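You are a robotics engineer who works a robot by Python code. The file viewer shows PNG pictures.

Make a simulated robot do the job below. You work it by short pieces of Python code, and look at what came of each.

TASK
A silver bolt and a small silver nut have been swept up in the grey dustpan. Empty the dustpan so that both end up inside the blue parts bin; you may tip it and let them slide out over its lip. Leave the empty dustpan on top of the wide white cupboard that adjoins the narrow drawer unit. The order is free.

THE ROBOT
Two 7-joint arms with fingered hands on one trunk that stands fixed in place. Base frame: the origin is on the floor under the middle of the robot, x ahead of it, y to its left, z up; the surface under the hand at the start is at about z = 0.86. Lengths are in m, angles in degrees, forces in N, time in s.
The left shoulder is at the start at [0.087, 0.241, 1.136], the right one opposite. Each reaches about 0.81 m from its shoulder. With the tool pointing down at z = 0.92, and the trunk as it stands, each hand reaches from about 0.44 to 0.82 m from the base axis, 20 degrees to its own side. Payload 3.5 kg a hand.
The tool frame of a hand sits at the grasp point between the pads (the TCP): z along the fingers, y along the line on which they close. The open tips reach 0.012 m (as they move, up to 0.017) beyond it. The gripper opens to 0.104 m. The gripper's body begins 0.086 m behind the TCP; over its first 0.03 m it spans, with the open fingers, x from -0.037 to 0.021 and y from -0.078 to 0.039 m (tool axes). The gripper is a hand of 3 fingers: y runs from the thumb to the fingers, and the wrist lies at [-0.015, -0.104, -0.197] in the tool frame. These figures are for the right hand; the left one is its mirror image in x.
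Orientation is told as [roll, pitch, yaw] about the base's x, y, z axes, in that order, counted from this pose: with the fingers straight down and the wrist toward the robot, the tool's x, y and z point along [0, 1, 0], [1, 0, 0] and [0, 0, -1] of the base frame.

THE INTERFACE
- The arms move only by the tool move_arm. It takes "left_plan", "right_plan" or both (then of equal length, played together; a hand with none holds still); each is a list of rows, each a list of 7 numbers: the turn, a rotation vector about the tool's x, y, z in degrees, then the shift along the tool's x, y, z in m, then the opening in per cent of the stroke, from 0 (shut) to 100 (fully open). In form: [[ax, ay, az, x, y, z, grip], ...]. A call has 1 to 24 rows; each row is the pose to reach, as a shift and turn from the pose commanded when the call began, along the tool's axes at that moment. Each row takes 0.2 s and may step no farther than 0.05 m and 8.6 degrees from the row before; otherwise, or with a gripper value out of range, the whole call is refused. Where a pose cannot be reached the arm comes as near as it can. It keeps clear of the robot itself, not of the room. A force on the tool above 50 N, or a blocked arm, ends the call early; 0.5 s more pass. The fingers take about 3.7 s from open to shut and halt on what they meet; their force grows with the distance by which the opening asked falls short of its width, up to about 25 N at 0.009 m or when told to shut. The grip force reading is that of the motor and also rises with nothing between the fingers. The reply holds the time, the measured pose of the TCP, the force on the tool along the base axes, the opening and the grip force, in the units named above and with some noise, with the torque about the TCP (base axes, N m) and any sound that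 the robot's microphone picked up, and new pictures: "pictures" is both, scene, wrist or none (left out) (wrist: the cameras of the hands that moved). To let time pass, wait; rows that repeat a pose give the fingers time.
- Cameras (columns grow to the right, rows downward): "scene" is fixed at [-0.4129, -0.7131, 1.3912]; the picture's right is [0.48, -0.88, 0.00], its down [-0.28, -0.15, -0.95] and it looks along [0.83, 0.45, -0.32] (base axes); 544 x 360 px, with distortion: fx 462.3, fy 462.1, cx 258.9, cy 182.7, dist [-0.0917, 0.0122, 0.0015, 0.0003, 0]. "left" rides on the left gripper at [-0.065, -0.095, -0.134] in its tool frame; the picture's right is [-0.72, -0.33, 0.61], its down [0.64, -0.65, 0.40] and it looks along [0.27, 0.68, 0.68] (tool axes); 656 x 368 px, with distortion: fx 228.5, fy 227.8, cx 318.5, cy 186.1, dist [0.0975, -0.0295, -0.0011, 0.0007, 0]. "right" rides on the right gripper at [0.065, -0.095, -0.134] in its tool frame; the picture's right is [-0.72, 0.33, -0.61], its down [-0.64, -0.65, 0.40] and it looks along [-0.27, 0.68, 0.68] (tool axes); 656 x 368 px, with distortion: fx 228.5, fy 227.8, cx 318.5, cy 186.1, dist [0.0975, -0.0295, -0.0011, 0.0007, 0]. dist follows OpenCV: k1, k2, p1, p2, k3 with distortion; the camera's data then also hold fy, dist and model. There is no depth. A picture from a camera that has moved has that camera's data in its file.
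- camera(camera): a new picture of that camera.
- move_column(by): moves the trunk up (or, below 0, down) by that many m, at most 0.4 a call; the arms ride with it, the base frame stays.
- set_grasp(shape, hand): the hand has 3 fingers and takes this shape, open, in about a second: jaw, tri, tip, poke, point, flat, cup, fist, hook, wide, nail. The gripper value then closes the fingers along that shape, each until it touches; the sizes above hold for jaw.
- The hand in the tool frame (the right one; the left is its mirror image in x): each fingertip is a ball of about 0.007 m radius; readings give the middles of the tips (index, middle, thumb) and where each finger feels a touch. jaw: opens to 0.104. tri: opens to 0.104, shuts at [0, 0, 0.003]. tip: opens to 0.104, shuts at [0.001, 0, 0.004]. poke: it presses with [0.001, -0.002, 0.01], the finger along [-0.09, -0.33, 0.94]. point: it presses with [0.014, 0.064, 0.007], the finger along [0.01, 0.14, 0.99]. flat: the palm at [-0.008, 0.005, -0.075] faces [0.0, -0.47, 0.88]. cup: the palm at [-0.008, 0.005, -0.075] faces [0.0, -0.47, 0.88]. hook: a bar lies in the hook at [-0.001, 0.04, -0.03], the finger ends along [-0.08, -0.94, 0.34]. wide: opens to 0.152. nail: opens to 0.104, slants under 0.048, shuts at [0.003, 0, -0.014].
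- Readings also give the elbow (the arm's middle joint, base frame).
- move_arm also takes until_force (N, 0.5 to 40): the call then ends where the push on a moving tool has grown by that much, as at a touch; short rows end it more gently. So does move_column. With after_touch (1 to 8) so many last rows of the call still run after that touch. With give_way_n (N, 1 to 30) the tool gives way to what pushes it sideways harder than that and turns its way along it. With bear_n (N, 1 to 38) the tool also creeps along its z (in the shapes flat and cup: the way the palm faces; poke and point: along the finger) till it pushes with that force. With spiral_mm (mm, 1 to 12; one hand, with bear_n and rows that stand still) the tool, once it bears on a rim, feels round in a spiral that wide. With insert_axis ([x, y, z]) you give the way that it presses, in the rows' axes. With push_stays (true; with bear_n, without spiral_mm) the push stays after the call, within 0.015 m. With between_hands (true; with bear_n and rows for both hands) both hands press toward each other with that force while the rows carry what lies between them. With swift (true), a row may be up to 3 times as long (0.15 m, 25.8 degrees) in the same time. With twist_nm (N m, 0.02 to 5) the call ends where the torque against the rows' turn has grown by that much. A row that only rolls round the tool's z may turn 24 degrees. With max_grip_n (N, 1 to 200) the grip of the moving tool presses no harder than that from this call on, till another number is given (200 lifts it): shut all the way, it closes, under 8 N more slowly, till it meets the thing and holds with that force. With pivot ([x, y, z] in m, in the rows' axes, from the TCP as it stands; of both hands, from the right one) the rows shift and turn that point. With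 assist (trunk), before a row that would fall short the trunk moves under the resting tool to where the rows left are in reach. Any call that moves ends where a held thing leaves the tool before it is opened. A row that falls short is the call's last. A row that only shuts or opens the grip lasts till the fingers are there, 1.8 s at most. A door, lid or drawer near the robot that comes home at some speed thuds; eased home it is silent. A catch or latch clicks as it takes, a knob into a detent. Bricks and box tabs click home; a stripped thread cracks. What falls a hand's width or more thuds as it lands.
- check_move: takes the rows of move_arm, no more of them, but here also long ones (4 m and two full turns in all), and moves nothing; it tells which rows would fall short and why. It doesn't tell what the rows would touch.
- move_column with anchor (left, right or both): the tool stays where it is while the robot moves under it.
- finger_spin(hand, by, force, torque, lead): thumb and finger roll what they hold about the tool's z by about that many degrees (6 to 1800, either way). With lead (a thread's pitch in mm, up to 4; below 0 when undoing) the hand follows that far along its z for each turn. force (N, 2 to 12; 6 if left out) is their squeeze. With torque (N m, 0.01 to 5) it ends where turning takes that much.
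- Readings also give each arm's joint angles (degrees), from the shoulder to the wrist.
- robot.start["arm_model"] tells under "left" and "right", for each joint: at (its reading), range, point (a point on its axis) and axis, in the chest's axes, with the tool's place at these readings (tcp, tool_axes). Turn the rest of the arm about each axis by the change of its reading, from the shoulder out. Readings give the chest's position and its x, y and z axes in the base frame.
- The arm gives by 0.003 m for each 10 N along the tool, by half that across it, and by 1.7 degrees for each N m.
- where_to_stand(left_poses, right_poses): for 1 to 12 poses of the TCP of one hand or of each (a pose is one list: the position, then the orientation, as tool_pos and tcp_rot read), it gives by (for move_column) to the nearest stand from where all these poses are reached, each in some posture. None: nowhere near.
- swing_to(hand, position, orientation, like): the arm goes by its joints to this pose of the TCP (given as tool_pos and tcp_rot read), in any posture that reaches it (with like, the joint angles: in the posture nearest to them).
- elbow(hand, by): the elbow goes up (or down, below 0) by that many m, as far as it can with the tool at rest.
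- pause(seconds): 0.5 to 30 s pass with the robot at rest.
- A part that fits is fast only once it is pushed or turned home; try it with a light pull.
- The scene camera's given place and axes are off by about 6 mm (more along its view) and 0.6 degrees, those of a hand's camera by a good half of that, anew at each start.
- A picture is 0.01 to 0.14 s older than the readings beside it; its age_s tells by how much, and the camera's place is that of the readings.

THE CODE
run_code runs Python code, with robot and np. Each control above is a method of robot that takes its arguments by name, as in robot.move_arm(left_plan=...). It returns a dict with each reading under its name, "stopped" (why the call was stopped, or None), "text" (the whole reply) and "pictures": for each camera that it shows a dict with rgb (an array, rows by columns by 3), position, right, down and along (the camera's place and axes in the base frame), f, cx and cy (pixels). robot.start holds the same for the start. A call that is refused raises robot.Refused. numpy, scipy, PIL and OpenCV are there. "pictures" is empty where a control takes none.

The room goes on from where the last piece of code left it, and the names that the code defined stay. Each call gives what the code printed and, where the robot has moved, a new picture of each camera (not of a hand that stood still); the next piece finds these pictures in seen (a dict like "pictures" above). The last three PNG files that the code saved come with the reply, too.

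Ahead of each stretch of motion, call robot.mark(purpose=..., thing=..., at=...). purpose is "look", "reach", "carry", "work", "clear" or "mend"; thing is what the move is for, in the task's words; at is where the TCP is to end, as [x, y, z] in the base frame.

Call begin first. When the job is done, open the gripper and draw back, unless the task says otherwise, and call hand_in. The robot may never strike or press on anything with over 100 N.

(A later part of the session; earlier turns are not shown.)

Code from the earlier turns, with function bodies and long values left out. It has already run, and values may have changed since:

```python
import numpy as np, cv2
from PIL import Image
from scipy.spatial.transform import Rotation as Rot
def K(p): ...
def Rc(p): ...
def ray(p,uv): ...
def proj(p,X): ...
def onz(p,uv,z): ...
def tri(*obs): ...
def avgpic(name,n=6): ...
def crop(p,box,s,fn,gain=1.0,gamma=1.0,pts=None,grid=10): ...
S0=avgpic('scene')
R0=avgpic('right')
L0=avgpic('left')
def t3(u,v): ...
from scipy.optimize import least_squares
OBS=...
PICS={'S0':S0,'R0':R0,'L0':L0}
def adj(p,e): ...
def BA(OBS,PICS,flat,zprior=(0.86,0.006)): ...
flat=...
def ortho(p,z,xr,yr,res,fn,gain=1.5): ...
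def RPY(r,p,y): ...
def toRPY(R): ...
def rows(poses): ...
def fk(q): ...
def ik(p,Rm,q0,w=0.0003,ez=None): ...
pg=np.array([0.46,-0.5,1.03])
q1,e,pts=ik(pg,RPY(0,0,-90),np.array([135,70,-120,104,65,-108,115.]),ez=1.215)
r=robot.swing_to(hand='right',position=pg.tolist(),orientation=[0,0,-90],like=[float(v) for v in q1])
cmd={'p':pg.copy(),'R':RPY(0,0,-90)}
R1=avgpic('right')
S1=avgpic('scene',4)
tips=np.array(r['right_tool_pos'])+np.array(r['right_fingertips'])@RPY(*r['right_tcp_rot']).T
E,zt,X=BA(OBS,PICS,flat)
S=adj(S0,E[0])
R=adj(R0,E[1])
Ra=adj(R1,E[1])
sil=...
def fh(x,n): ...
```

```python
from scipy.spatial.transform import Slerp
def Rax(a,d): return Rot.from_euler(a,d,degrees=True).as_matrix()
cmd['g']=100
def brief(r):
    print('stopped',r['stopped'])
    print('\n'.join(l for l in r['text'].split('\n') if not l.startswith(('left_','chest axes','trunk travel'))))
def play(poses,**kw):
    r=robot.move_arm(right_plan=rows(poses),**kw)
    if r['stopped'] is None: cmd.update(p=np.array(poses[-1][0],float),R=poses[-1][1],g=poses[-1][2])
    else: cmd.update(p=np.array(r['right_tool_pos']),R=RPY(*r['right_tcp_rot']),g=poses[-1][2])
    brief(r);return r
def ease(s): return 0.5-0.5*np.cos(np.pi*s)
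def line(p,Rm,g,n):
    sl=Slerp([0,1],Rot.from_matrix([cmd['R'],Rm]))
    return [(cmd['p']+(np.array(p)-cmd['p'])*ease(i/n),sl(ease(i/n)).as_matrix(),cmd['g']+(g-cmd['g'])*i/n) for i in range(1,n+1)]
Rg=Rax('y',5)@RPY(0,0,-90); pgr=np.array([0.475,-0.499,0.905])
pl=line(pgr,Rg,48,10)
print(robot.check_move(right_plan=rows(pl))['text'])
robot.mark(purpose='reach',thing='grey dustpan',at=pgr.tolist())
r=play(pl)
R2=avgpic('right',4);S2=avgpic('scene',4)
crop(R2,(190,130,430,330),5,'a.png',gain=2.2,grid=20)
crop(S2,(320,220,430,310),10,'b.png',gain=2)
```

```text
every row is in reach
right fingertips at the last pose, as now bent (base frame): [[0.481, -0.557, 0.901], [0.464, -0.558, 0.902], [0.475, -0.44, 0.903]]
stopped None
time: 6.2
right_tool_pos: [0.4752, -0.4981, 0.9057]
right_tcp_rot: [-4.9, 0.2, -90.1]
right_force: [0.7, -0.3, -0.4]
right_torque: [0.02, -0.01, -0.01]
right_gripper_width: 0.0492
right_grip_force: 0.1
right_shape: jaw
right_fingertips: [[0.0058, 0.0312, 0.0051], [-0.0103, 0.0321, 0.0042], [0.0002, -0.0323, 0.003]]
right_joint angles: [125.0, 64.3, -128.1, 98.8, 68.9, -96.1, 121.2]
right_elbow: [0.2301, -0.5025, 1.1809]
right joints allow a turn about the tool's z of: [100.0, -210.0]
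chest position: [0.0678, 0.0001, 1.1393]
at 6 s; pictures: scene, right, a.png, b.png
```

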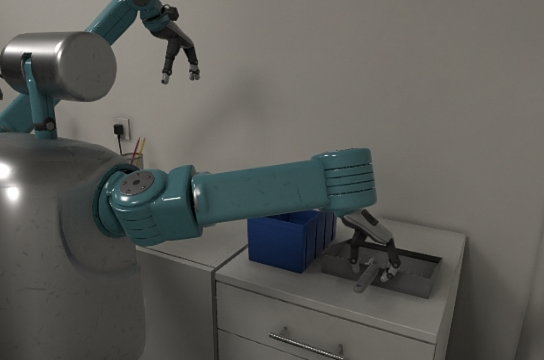

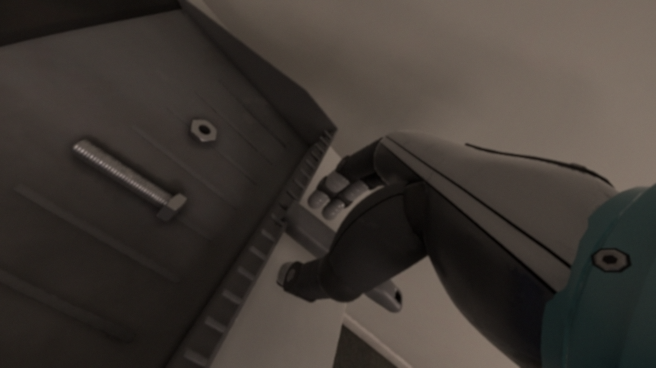

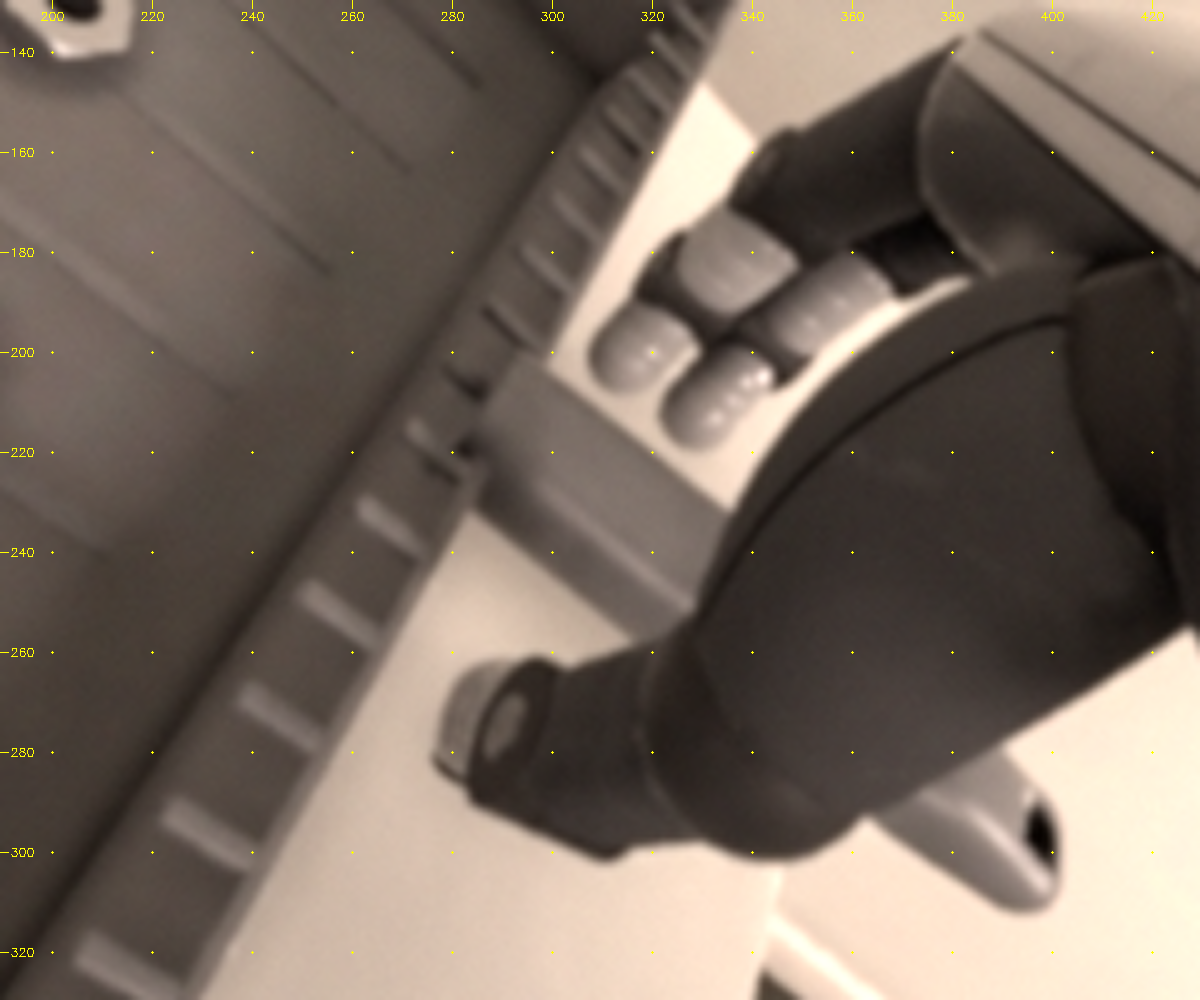

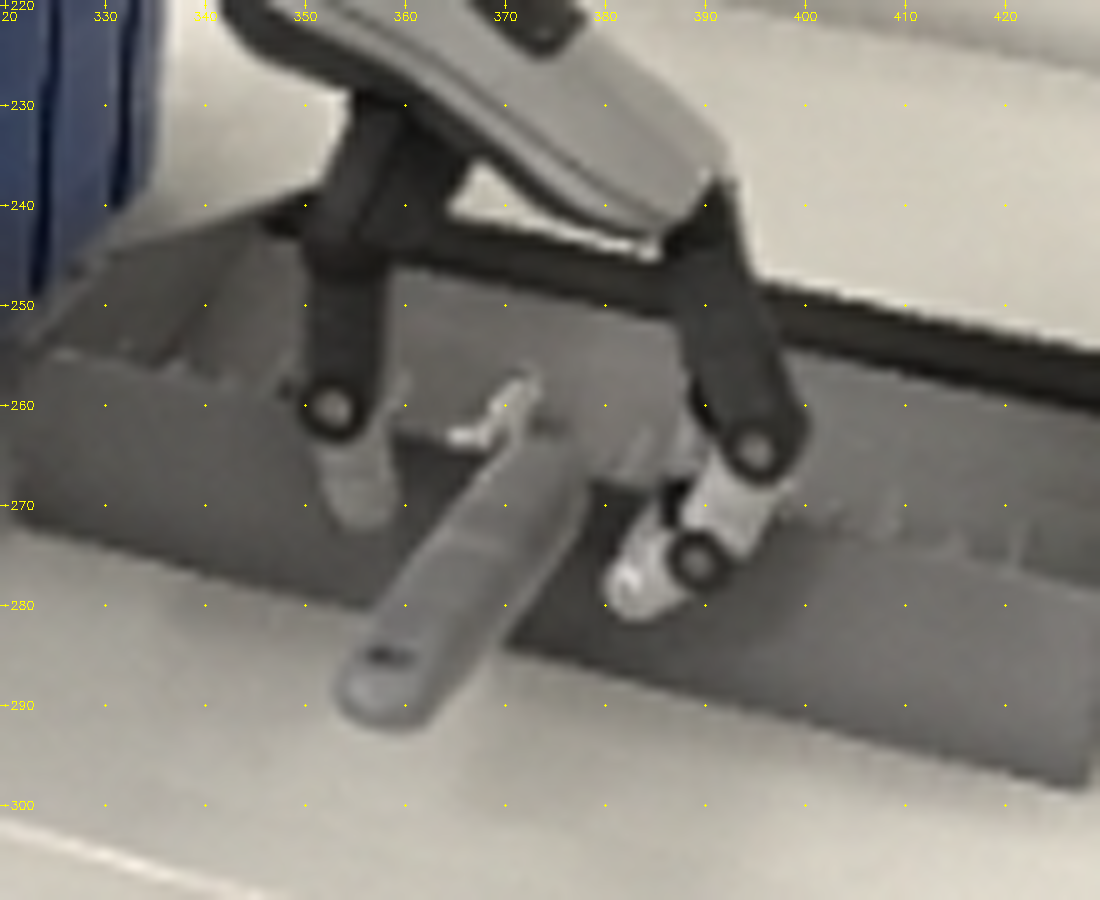

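```python
tips=np.array(r['right_tool_pos'])+np.array(r['right_fingertips'])@RPY(*r['right_tcp_rot']).T
print(tips.round(4).tolist(),proj(S,tips))
PICS['R2']=R2
OBS['nut'].append(('R2',(204.5,129.5)));OBS['hole'].append(('R2',(397.5,296)))
E,zt,X=BA(OBS,PICS,flat)
S=adj(S0,E[0]);R=adj(R0,E[1]);L=adj(L0,E[2]);Ra=adj(R1,E[1]);Rb=adj(R2,E[1])
print(proj(Rb,tips),X['hole'],X['nut'])
def ony(p,uv,y):
    o,d=ray(p,uv); return o+d*(y-o[1])/d[1]
for uv in [(305,234),(300,244.5)]: print(ony(Rb,uv,-0.4885).round(4).tolist())
print(ony(Rb,(320,219.5),-0.5095).round(4).tolist())
sil=[(Ra,(230,243.3)),(Ra,(250,255.3)),(Ra,(270,267.7)),(Ra,(285,277.3)),(Ra,(215,262)),(Ra,(235,274.3)),(Ra,(255,286.5)),(Ra,(270,295.5)),
(R,(269,251)),(R,(260,268.5)),(R,(250,288)),(R,(280,254.5)),(R,(270,275.5)),(R,(260.5,295)),(Rb,(300,244.5)),(Rb,(320,219.5)),(Rb,(380,305.5)),(Rb,(393,282.5))]
for n in (1.33,1):
    s=least_squares(fh,[-0.499,0.906,0,-0.05,0.011,0.008],args=(n,));print(n,s.x.round(4).tolist(),np.round(s.fun,1))
```

```text
[[0.4805, -0.5293, 0.9], [0.4645, -0.5302, 0.9023], [0.4752, -0.4658, 0.9028]] [[384.468 275.509]
 [383.041 277.974]
 [355.37  268.523]]
cost 13.948163023613287 z 0.8609422810268881
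[[ 0.26 -0.44 -0.56 -0.3  -4.52 -0.01]
 [-0.05  0.21  0.06  1.56 -1.56  0.43]
 [-0.03 -0.26 -0.22 -0.53 -0.31  3.34]]
[[315.31  202.294]
 [329.514 212.537]
 [291.447 273.646]] [ 0.385 -0.499  0.921] [ 0.581 -0.529  0.873]
[0.4845, -0.4885, 0.9139]
[0.4767, -0.4885, 0.8995]
[0.4762, -0.5095, 0.9111]
1.33 [-0.4987, 0.9068, 0.0054, -0.0852, 0.0108, 0.0073] [-0.7 -0.2  0.1  0.2  0.4  0.7  0.8  0.6 -0.8 -1.  -1.2  0.6  0.3 -0.2  0.6  0.7 -0.1 -0.8  0.5]
1 [-0.4986, 0.9069, 0.0054, -0.0851, 0.0103, 0.0048] [-0.7 -0.2  0.1  0.2  0.4  0.7  0.8  0.6 -0.8 -1.  -1.2  0.6  0.3 -0.2  0.6  0.7 -0.1 -0.8  0.5]
at 6 s; pictures: none, as the robot has not moved
```

```python
pgr=np.array([0.475,-0.4992,0.9073])
robot.mark(purpose='reach',thing='grey dustpan',at=pgr.tolist())
r=play([(pgr,Rg,42),(pgr,Rg,0),(pgr,Rg,0)])
R3=avgpic('right',4);S3=avgpic('scene',4)
crop(R3,(190,130,430,330),5,'a.png',gain=2.2,grid=20)
crop(S3,(320,220,430,310),10,'b.png',gain=2)
```

```text
stopped None
time: 8.4
right_tool_pos: [0.4755, -0.4993, 0.9078]
right_tcp_rot: [-4.9, 0.2, -90.1]
right_force: [-0.4, 0.2, 0.4]
right_mean force: [0.23, 0.52, -0.26]
right_torque: [-0.04, -0.03, 0.02]
right_gripper_width: 0.0173
right_grip_force: 25.2
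right_shape: jaw
right_fingertips: [[0.005, 0.0152, 0.0033], [-0.0101, 0.0142, 0.0037], [-0.0002, -0.0162, 0.0012]]
right_touch: [[0.0052, 0.011, 0.0046], [-0.0109, 0.0109, 0.0034], [0.0001, -0.0111, 0.0019]]
right_joint angles: [125.3, 64.6, -128.0, 99.1, 68.8, -96.4, 121.1]
right_elbow: [0.23, -0.5022, 1.1809]
right joints allow a turn about the tool's z of: [100.0, -210.0]
chest position: [0.068, -0.0, 1.1393]
at 8 s; pictures: scene, right, a.png, b.png
```

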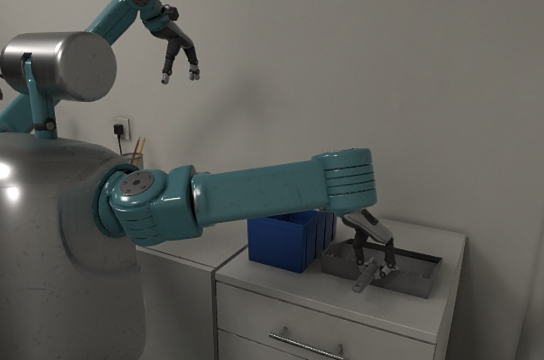

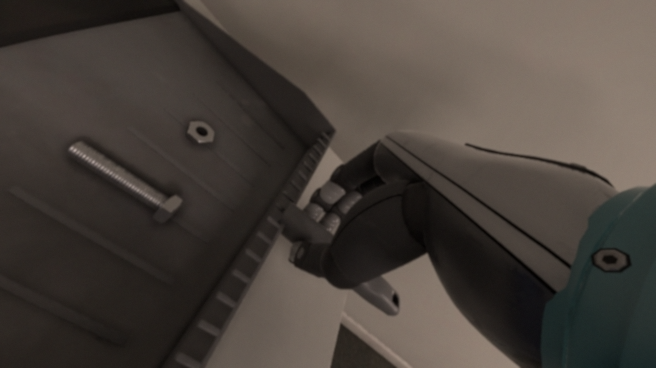

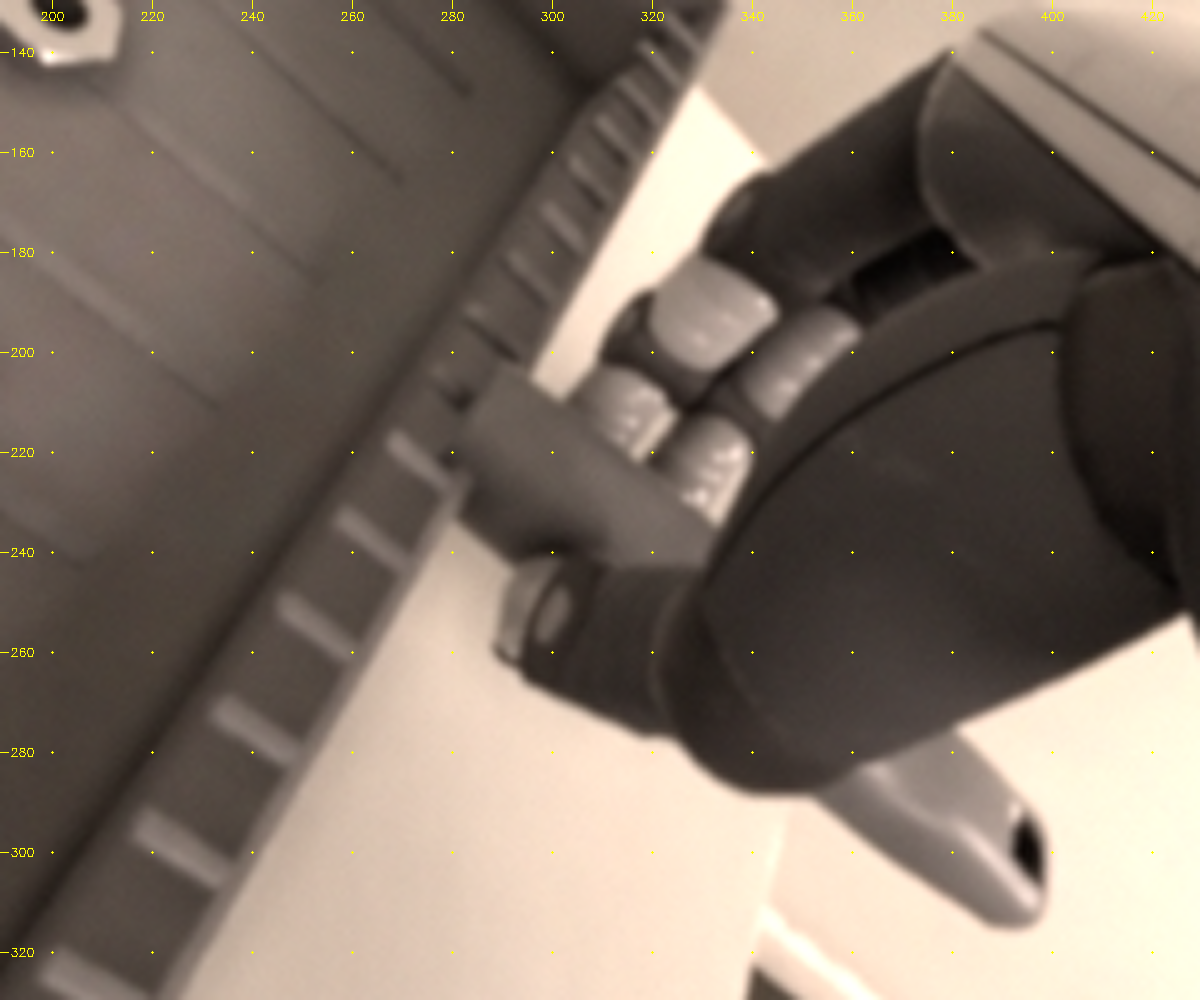

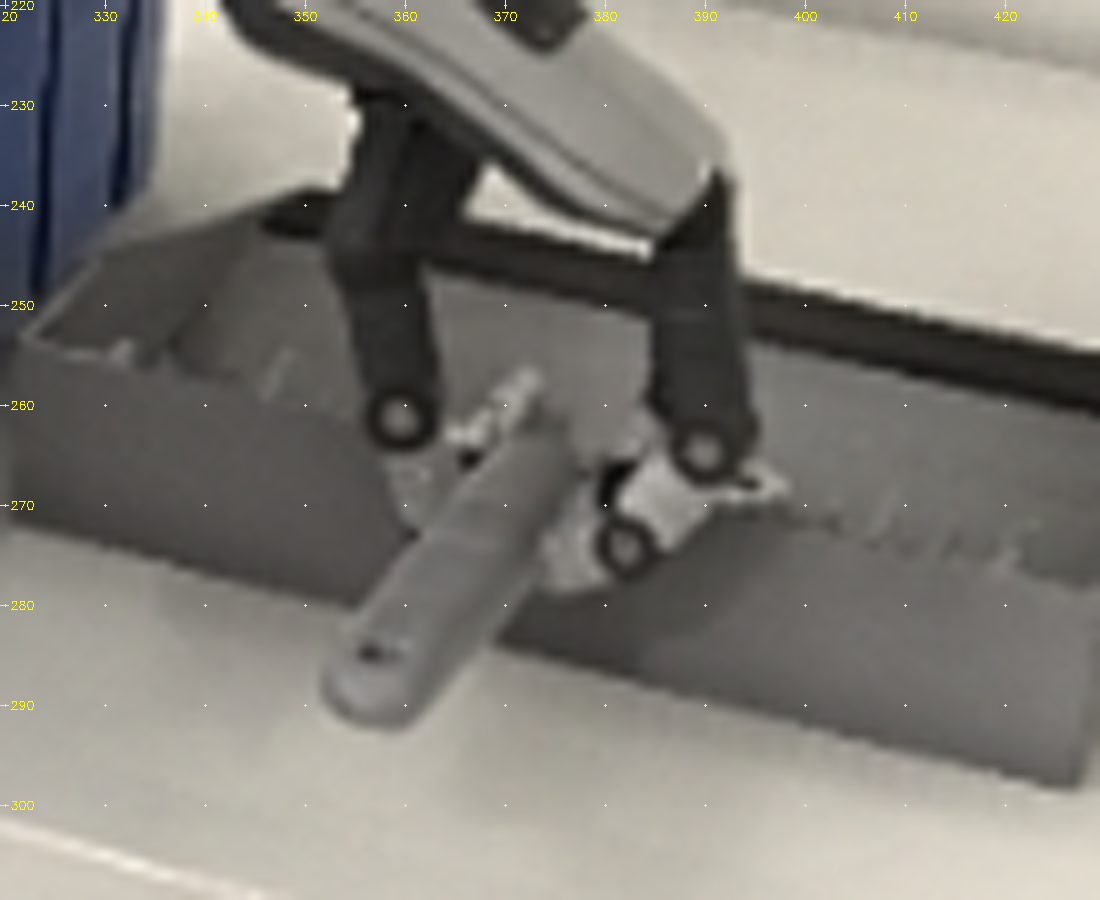

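```python
robot.mark(purpose='carry',thing='grey dustpan',at=[0.575,-0.55,1.055])
r=play(line(pgr+[0,0,0.04],Rax('y',-4)@Rg,0,6))
R4=avgpic('right',4);S4=avgpic('scene',4)
crop(S4,(300,190,460,310),8,'b.png',gain=2)
Image.fromarray(np.clip(np.dstack([R3['rgb'][...,1],R4['rgb'][...,1],R4['rgb'][...,1]])*2.2,0,255).astype(np.uint8)).resize((1312,736)).save('a.png')
```

```text
stopped None
time: 10.1
right_tool_pos: [0.4755, -0.4996, 0.946]
right_tcp_rot: [-1.0, 0.0, -90.1]
right_force: [0.3, -0.5, -1.9]
right_torque: [-0.05, 0.04, 0.06]
right_gripper_width: 0.0167
right_grip_force: 25.0
right_shape: jaw
right_fingertips: [[0.004, 0.0147, 0.0039], [-0.0125, 0.0147, 0.0038], [-0.0002, -0.0162, 0.0012]]
right_touch: [[0.0035, 0.0111, 0.0033], [-0.0103, 0.0112, 0.0028], [0.0004, -0.0113, 0.0015]]
right_joint angles: [130.1, 68.0, -125.2, 102.9, 67.5, -100.4, 120.3]
right_elbow: [0.2147, -0.5085, 1.1848]
right joints allow a turn about the tool's z of: [90.0, -230.0]
chest position: [0.0681, -0.0001, 1.1393]
at 10 s; pictures: scene, right, b.png, a.png
```

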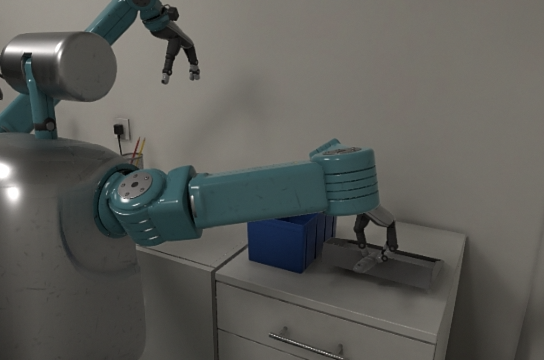

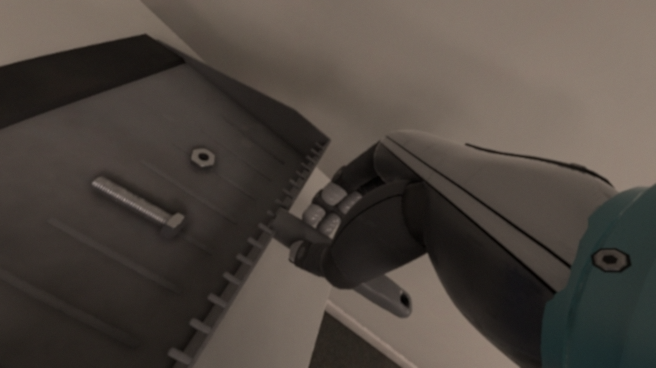

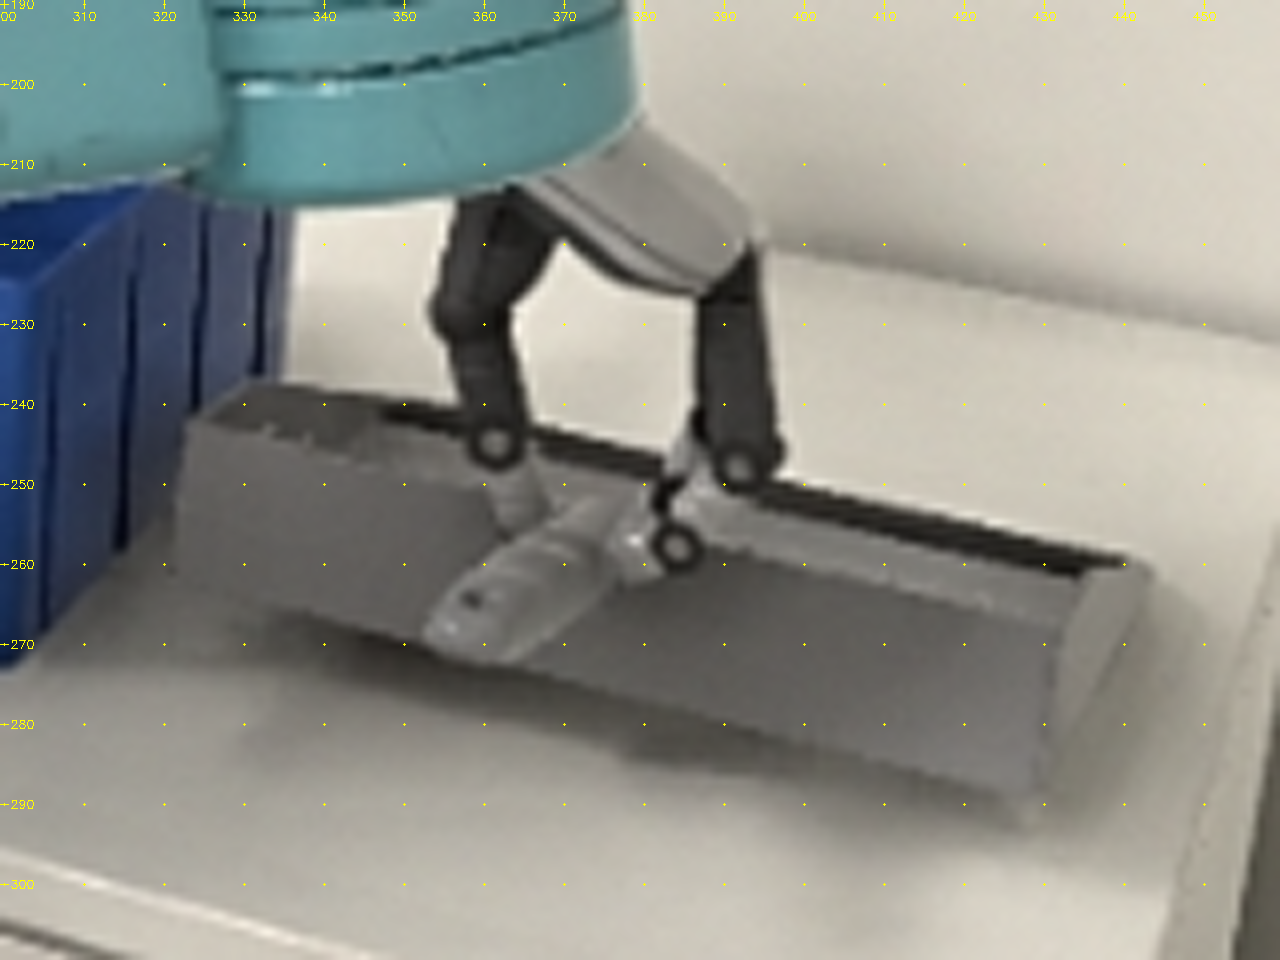

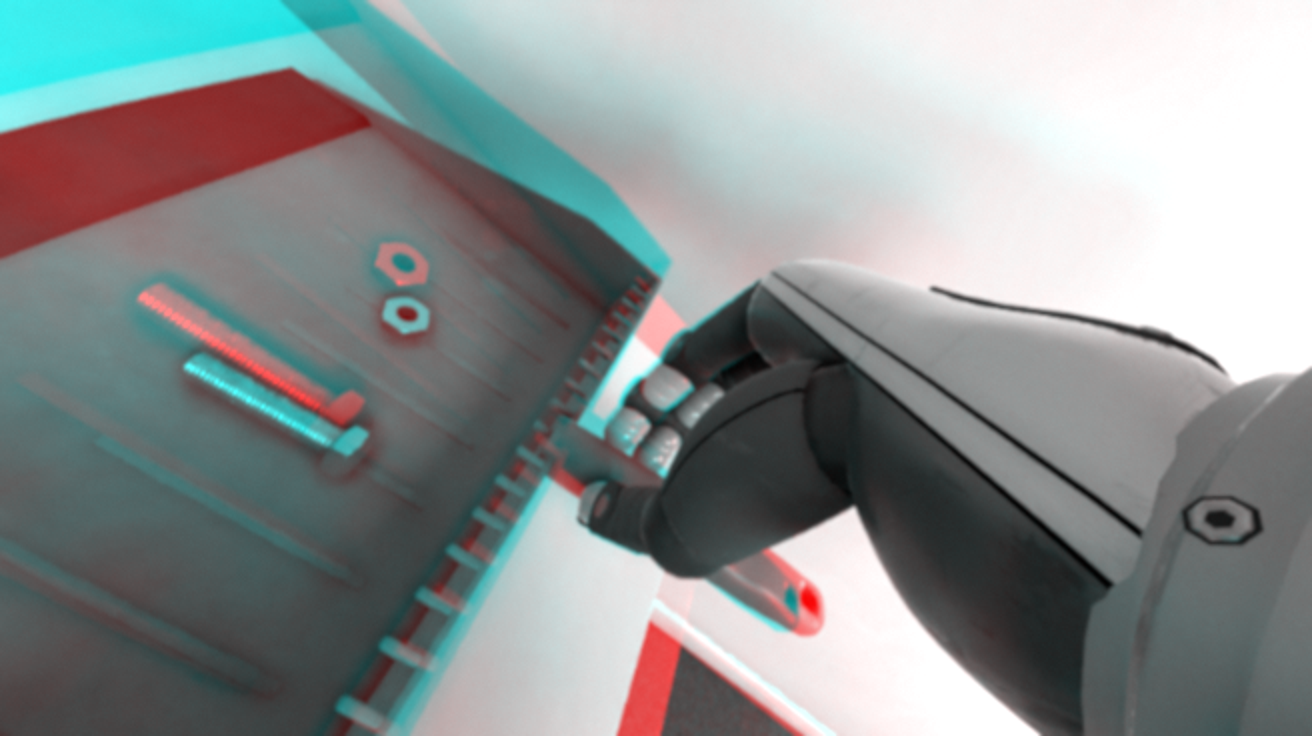

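```python
c=robot.camera(camera='right');print(c.keys());print(c['text'])
r=robot.pause(seconds=1.0);brief(r)
crop(R4,(80,20,430,368),4,'a.png',gain=2.2,grid=20)
crop(R3,(50,0,430,368),4,'b.png',gain=2.2,grid=20)
```

```text
dict_keys(['stopped', 'text', 'taken', 'pictures'])
taken
stopped None
time: 11.1
right_tool_pos: [0.4755, -0.4998, 0.9463]
right_tcp_rot: [-1.0, 0.0, -90.2]
right_force: [0.6, 0.8, -1.2]
right_mean force: [0.07, -0.28, -1.98]
right_torque: [-0.08, 0.03, -0.05]
right_gripper_width: 0.0164
right_grip_force: 25.3
right_shape: jaw
right_fingertips: [[0.0072, 0.0152, 0.0042], [-0.0112, 0.0148, 0.0026], [-0.0002, -0.0162, 0.0012]]
right_touch: [[0.0058, 0.0114, 0.0044], [-0.0115, 0.0113, 0.0031], [0.0001, -0.0109, 0.0018]]
right_joint angles: [130.1, 68.0, -125.1, 102.8, 67.6, -100.5, 120.3]
right_elbow: [0.212, -0.5107, 1.1853]
chest position: [0.068, -0.0001, 1.1393]
at 11 s; pictures: scene, a.png, b.png
```

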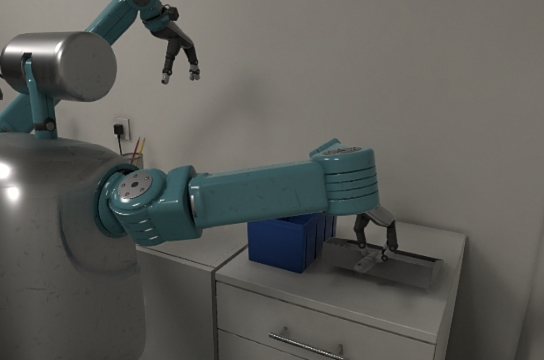

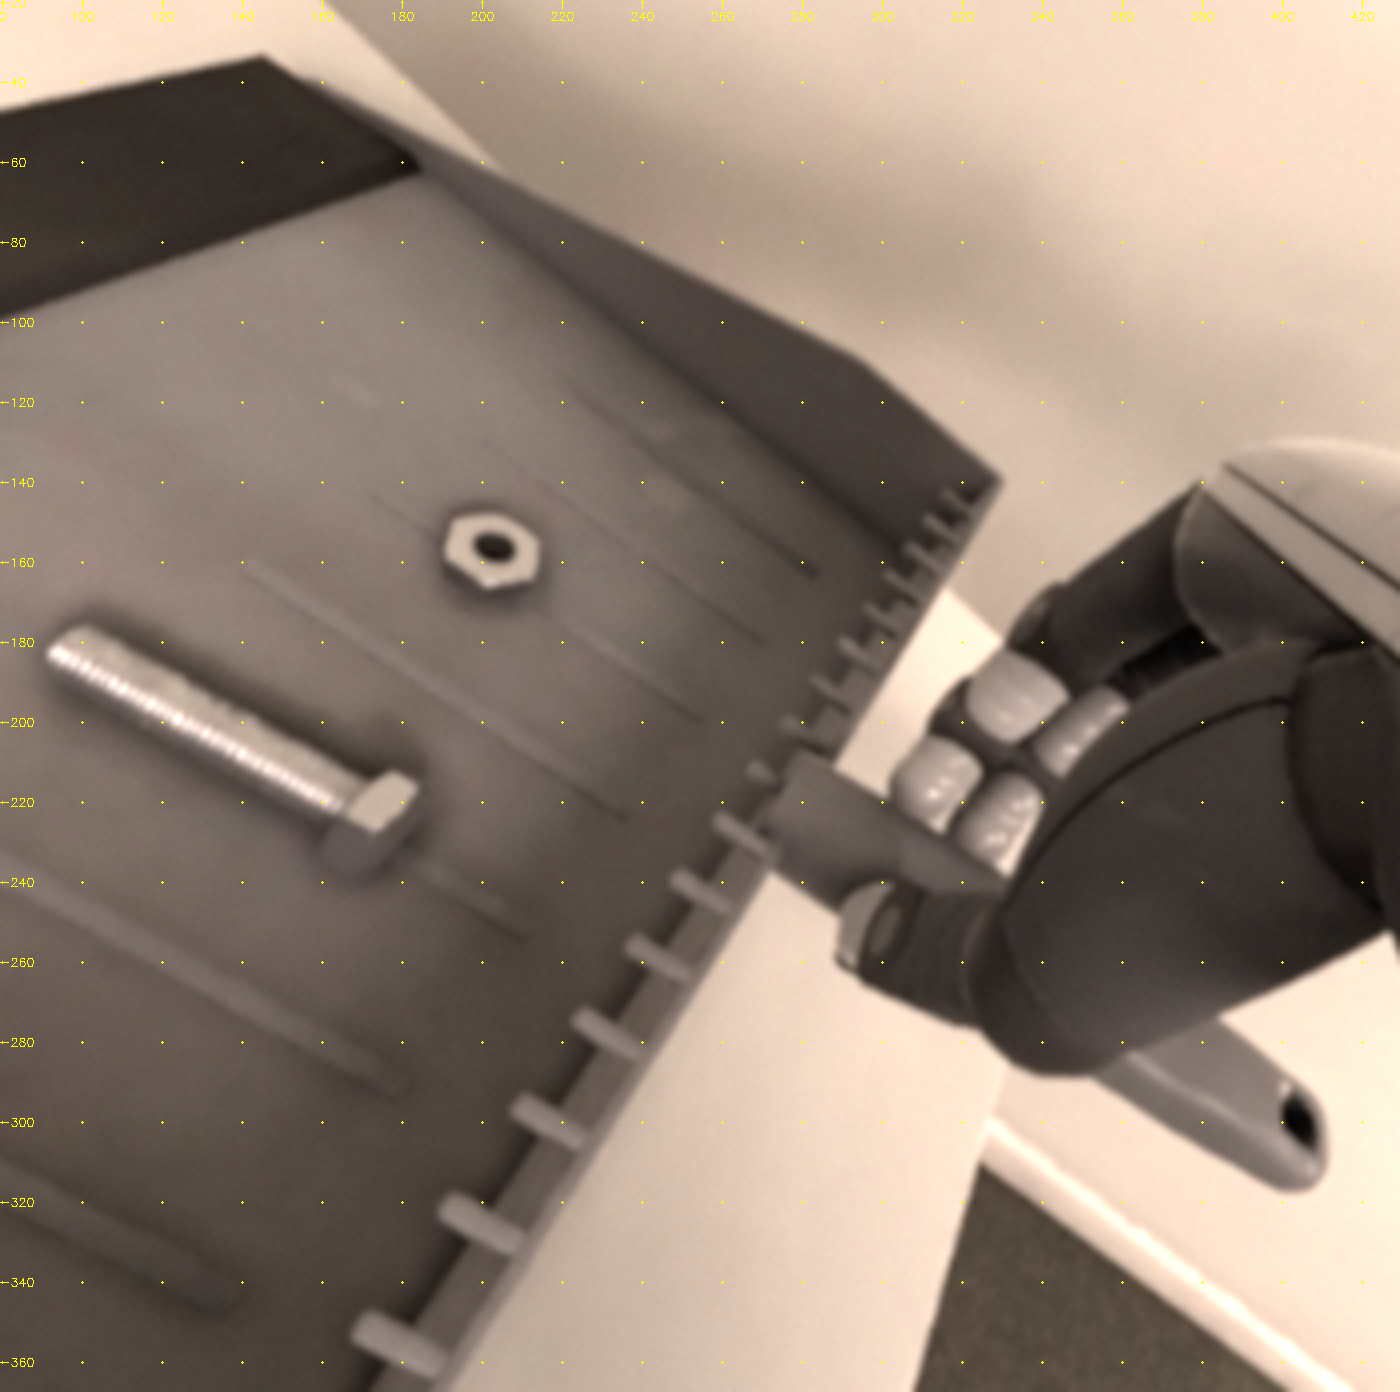

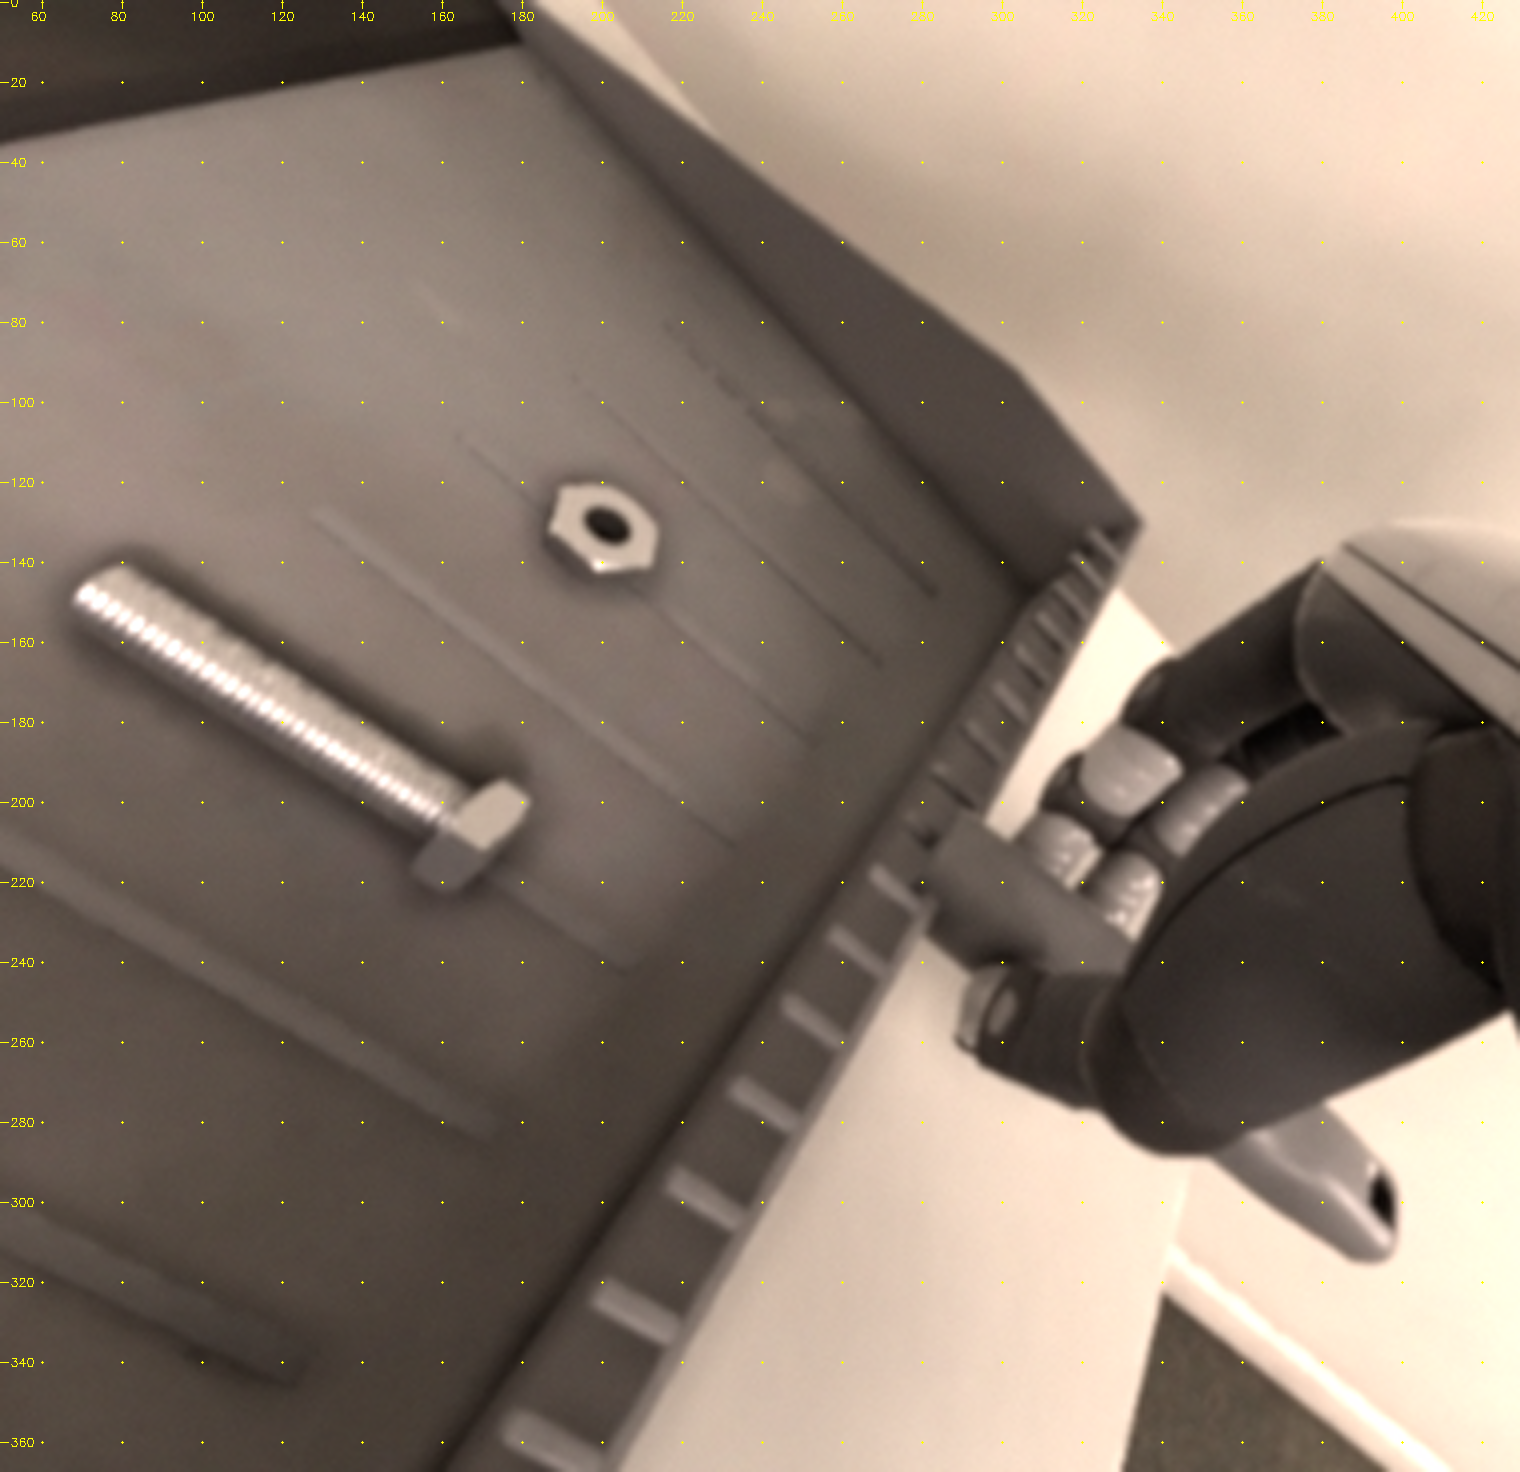

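```python
def toolpts(p,Rm,pts): return np.array(p)+np.array(pts)@Rm.T
Sx=adj(S3,E[0])
g=[[-0.03,y,z] for y in (-0.06,-0.03,0,0.03) for z in (-0.06,-0.08,-0.10,-0.12)]
crop(S3,(325,195,415,295),12,'a.png',gain=2.2,pts=proj(Sx,toolpts([0.4755,-0.4993,0.9078],RPY(-4.9,0.2,-90.1),g)))
crop(R0,(370,110,656,368),4,'b.png',gain=1.8,grid=20)
def grip_R(head,tilt,rel=60): return Rax('z',head)@Rax('y',tilt-rel)@RPY(0,0,-90)
def tcp_from_lip(lip,head,tilt): return np.array(lip)+Rax('z',head)@Rax('y',tilt)@np.array([-0.231,0,0.046])
path=[(pgr,Rg,0),([0.482,-0.499,0.907],grip_R(0,0),0),([0.482,-0.51,1.05],grip_R(0,-3),0),([0.46,-0.53,1.06],grip_R(35,-3),0)]
for t in (0,20,35,50): path.append((tcp_from_lip([0.56,-0.305,1.0],70,t),grip_R(70,t),0))
path+=[([0.48,-0.3,1.07],grip_R(65,0),0),([0.483,-0.083,1.05],grip_R(60,0),0),([0.483,-0.083,0.907],grip_R(60,0),0)]
print(robot.check_move(right_plan=rows(path))['text'])
q=np.array(r['right_joint angles'])
for p,Rm,g in path:
    q,e,pts=ik(np.array(p),Rm,q);print(np.array(p),q.round(0),round(e,3),'elbow',pts[3],'wrist',pts[5])
```

```text
right hand would fall short: row 2, 10, 11 (row 2: joint 3, 7 at its end (1 is at the shoulder); short by 0.002 m and 5.0 degrees; another posture of the arm reaches the last pose; with assist the robot looks for a place from which the rows are in reach)
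right fingertips at the last pose, as now bent (base frame): [[0.499, -0.085, 0.91], [0.495, -0.093, 0.896], [0.47, -0.074, 0.906]]
[ 0.475 -0.499  0.907] [ 124.   65. -127.   99.   68.  -97.  121.] 0.0 elbow [ 0.231 -0.504  1.18 ] wrist [ 0.477 -0.395  1.105]
[ 0.482 -0.499  0.907] [ 130.   98. -147.  130.   -1.  -72.  172.] 0.011 elbow [ 0.074 -0.541  1.101] wrist [ 0.299 -0.404  1.005]
[ 0.482 -0.51   1.05 ] [ 139.  105. -126.  137.   19.  -79.  150.] 0.0 elbow [ 0.056 -0.538  1.089] wrist [ 0.299 -0.406  1.126]
[ 0.46 -0.53  1.06] [ 148.  123. -115.  118.   73.  -47.   75.] 0.0 elbow [-0.001 -0.507  1.021] wrist [ 0.251 -0.549  1.136]
[ 0.481 -0.522  1.046] [ 170.  108. -137.   82.  121.  -64.   16.] 0.0 elbow [ 0.08  -0.533  1.058] wrist [ 0.322 -0.654  1.132]
[ 0.491 -0.494  1.122] [ 170.   94. -130.   90.  106.  -71.   32.] 0.0 elbow [ 0.105 -0.543  1.129] wrist [ 0.346 -0.588  1.264]
[ 0.504 -0.458  1.17 ] [ 170.   79. -129.   92.  101.  -75.   40.] 0.0 elbow [ 0.132 -0.533  1.202] wrist [ 0.373 -0.513  1.343]
[ 0.521 -0.411  1.207] [ 168.   62. -129.   90.   99.  -80.   44.] 0.0 elbow [ 0.166 -0.497  1.276] wrist [ 0.406 -0.422  1.398]
[ 0.48 -0.3   1.07] [ 166.  108. -140.  133.   76.  -45.   82.] 0.0 elbow [ 0.075 -0.533  1.057] wrist [ 0.31  -0.418  1.156]
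[ 0.483 -0.083  1.05 ] [ 120.   50. -110.  144.   25.  -68.  166.] 0.011 elbow [ 0.291 -0.456  1.198] wrist [ 0.316 -0.184  1.138]
[ 0.483 -0.083  0.907] [  92.   48. -117.  137.  -10.  -71.  172.] 0.0 elbow [ 0.303 -0.448  1.089] wrist [ 0.303 -0.185  0.992]
at 11 s; pictures: scene, a.png, b.png
```

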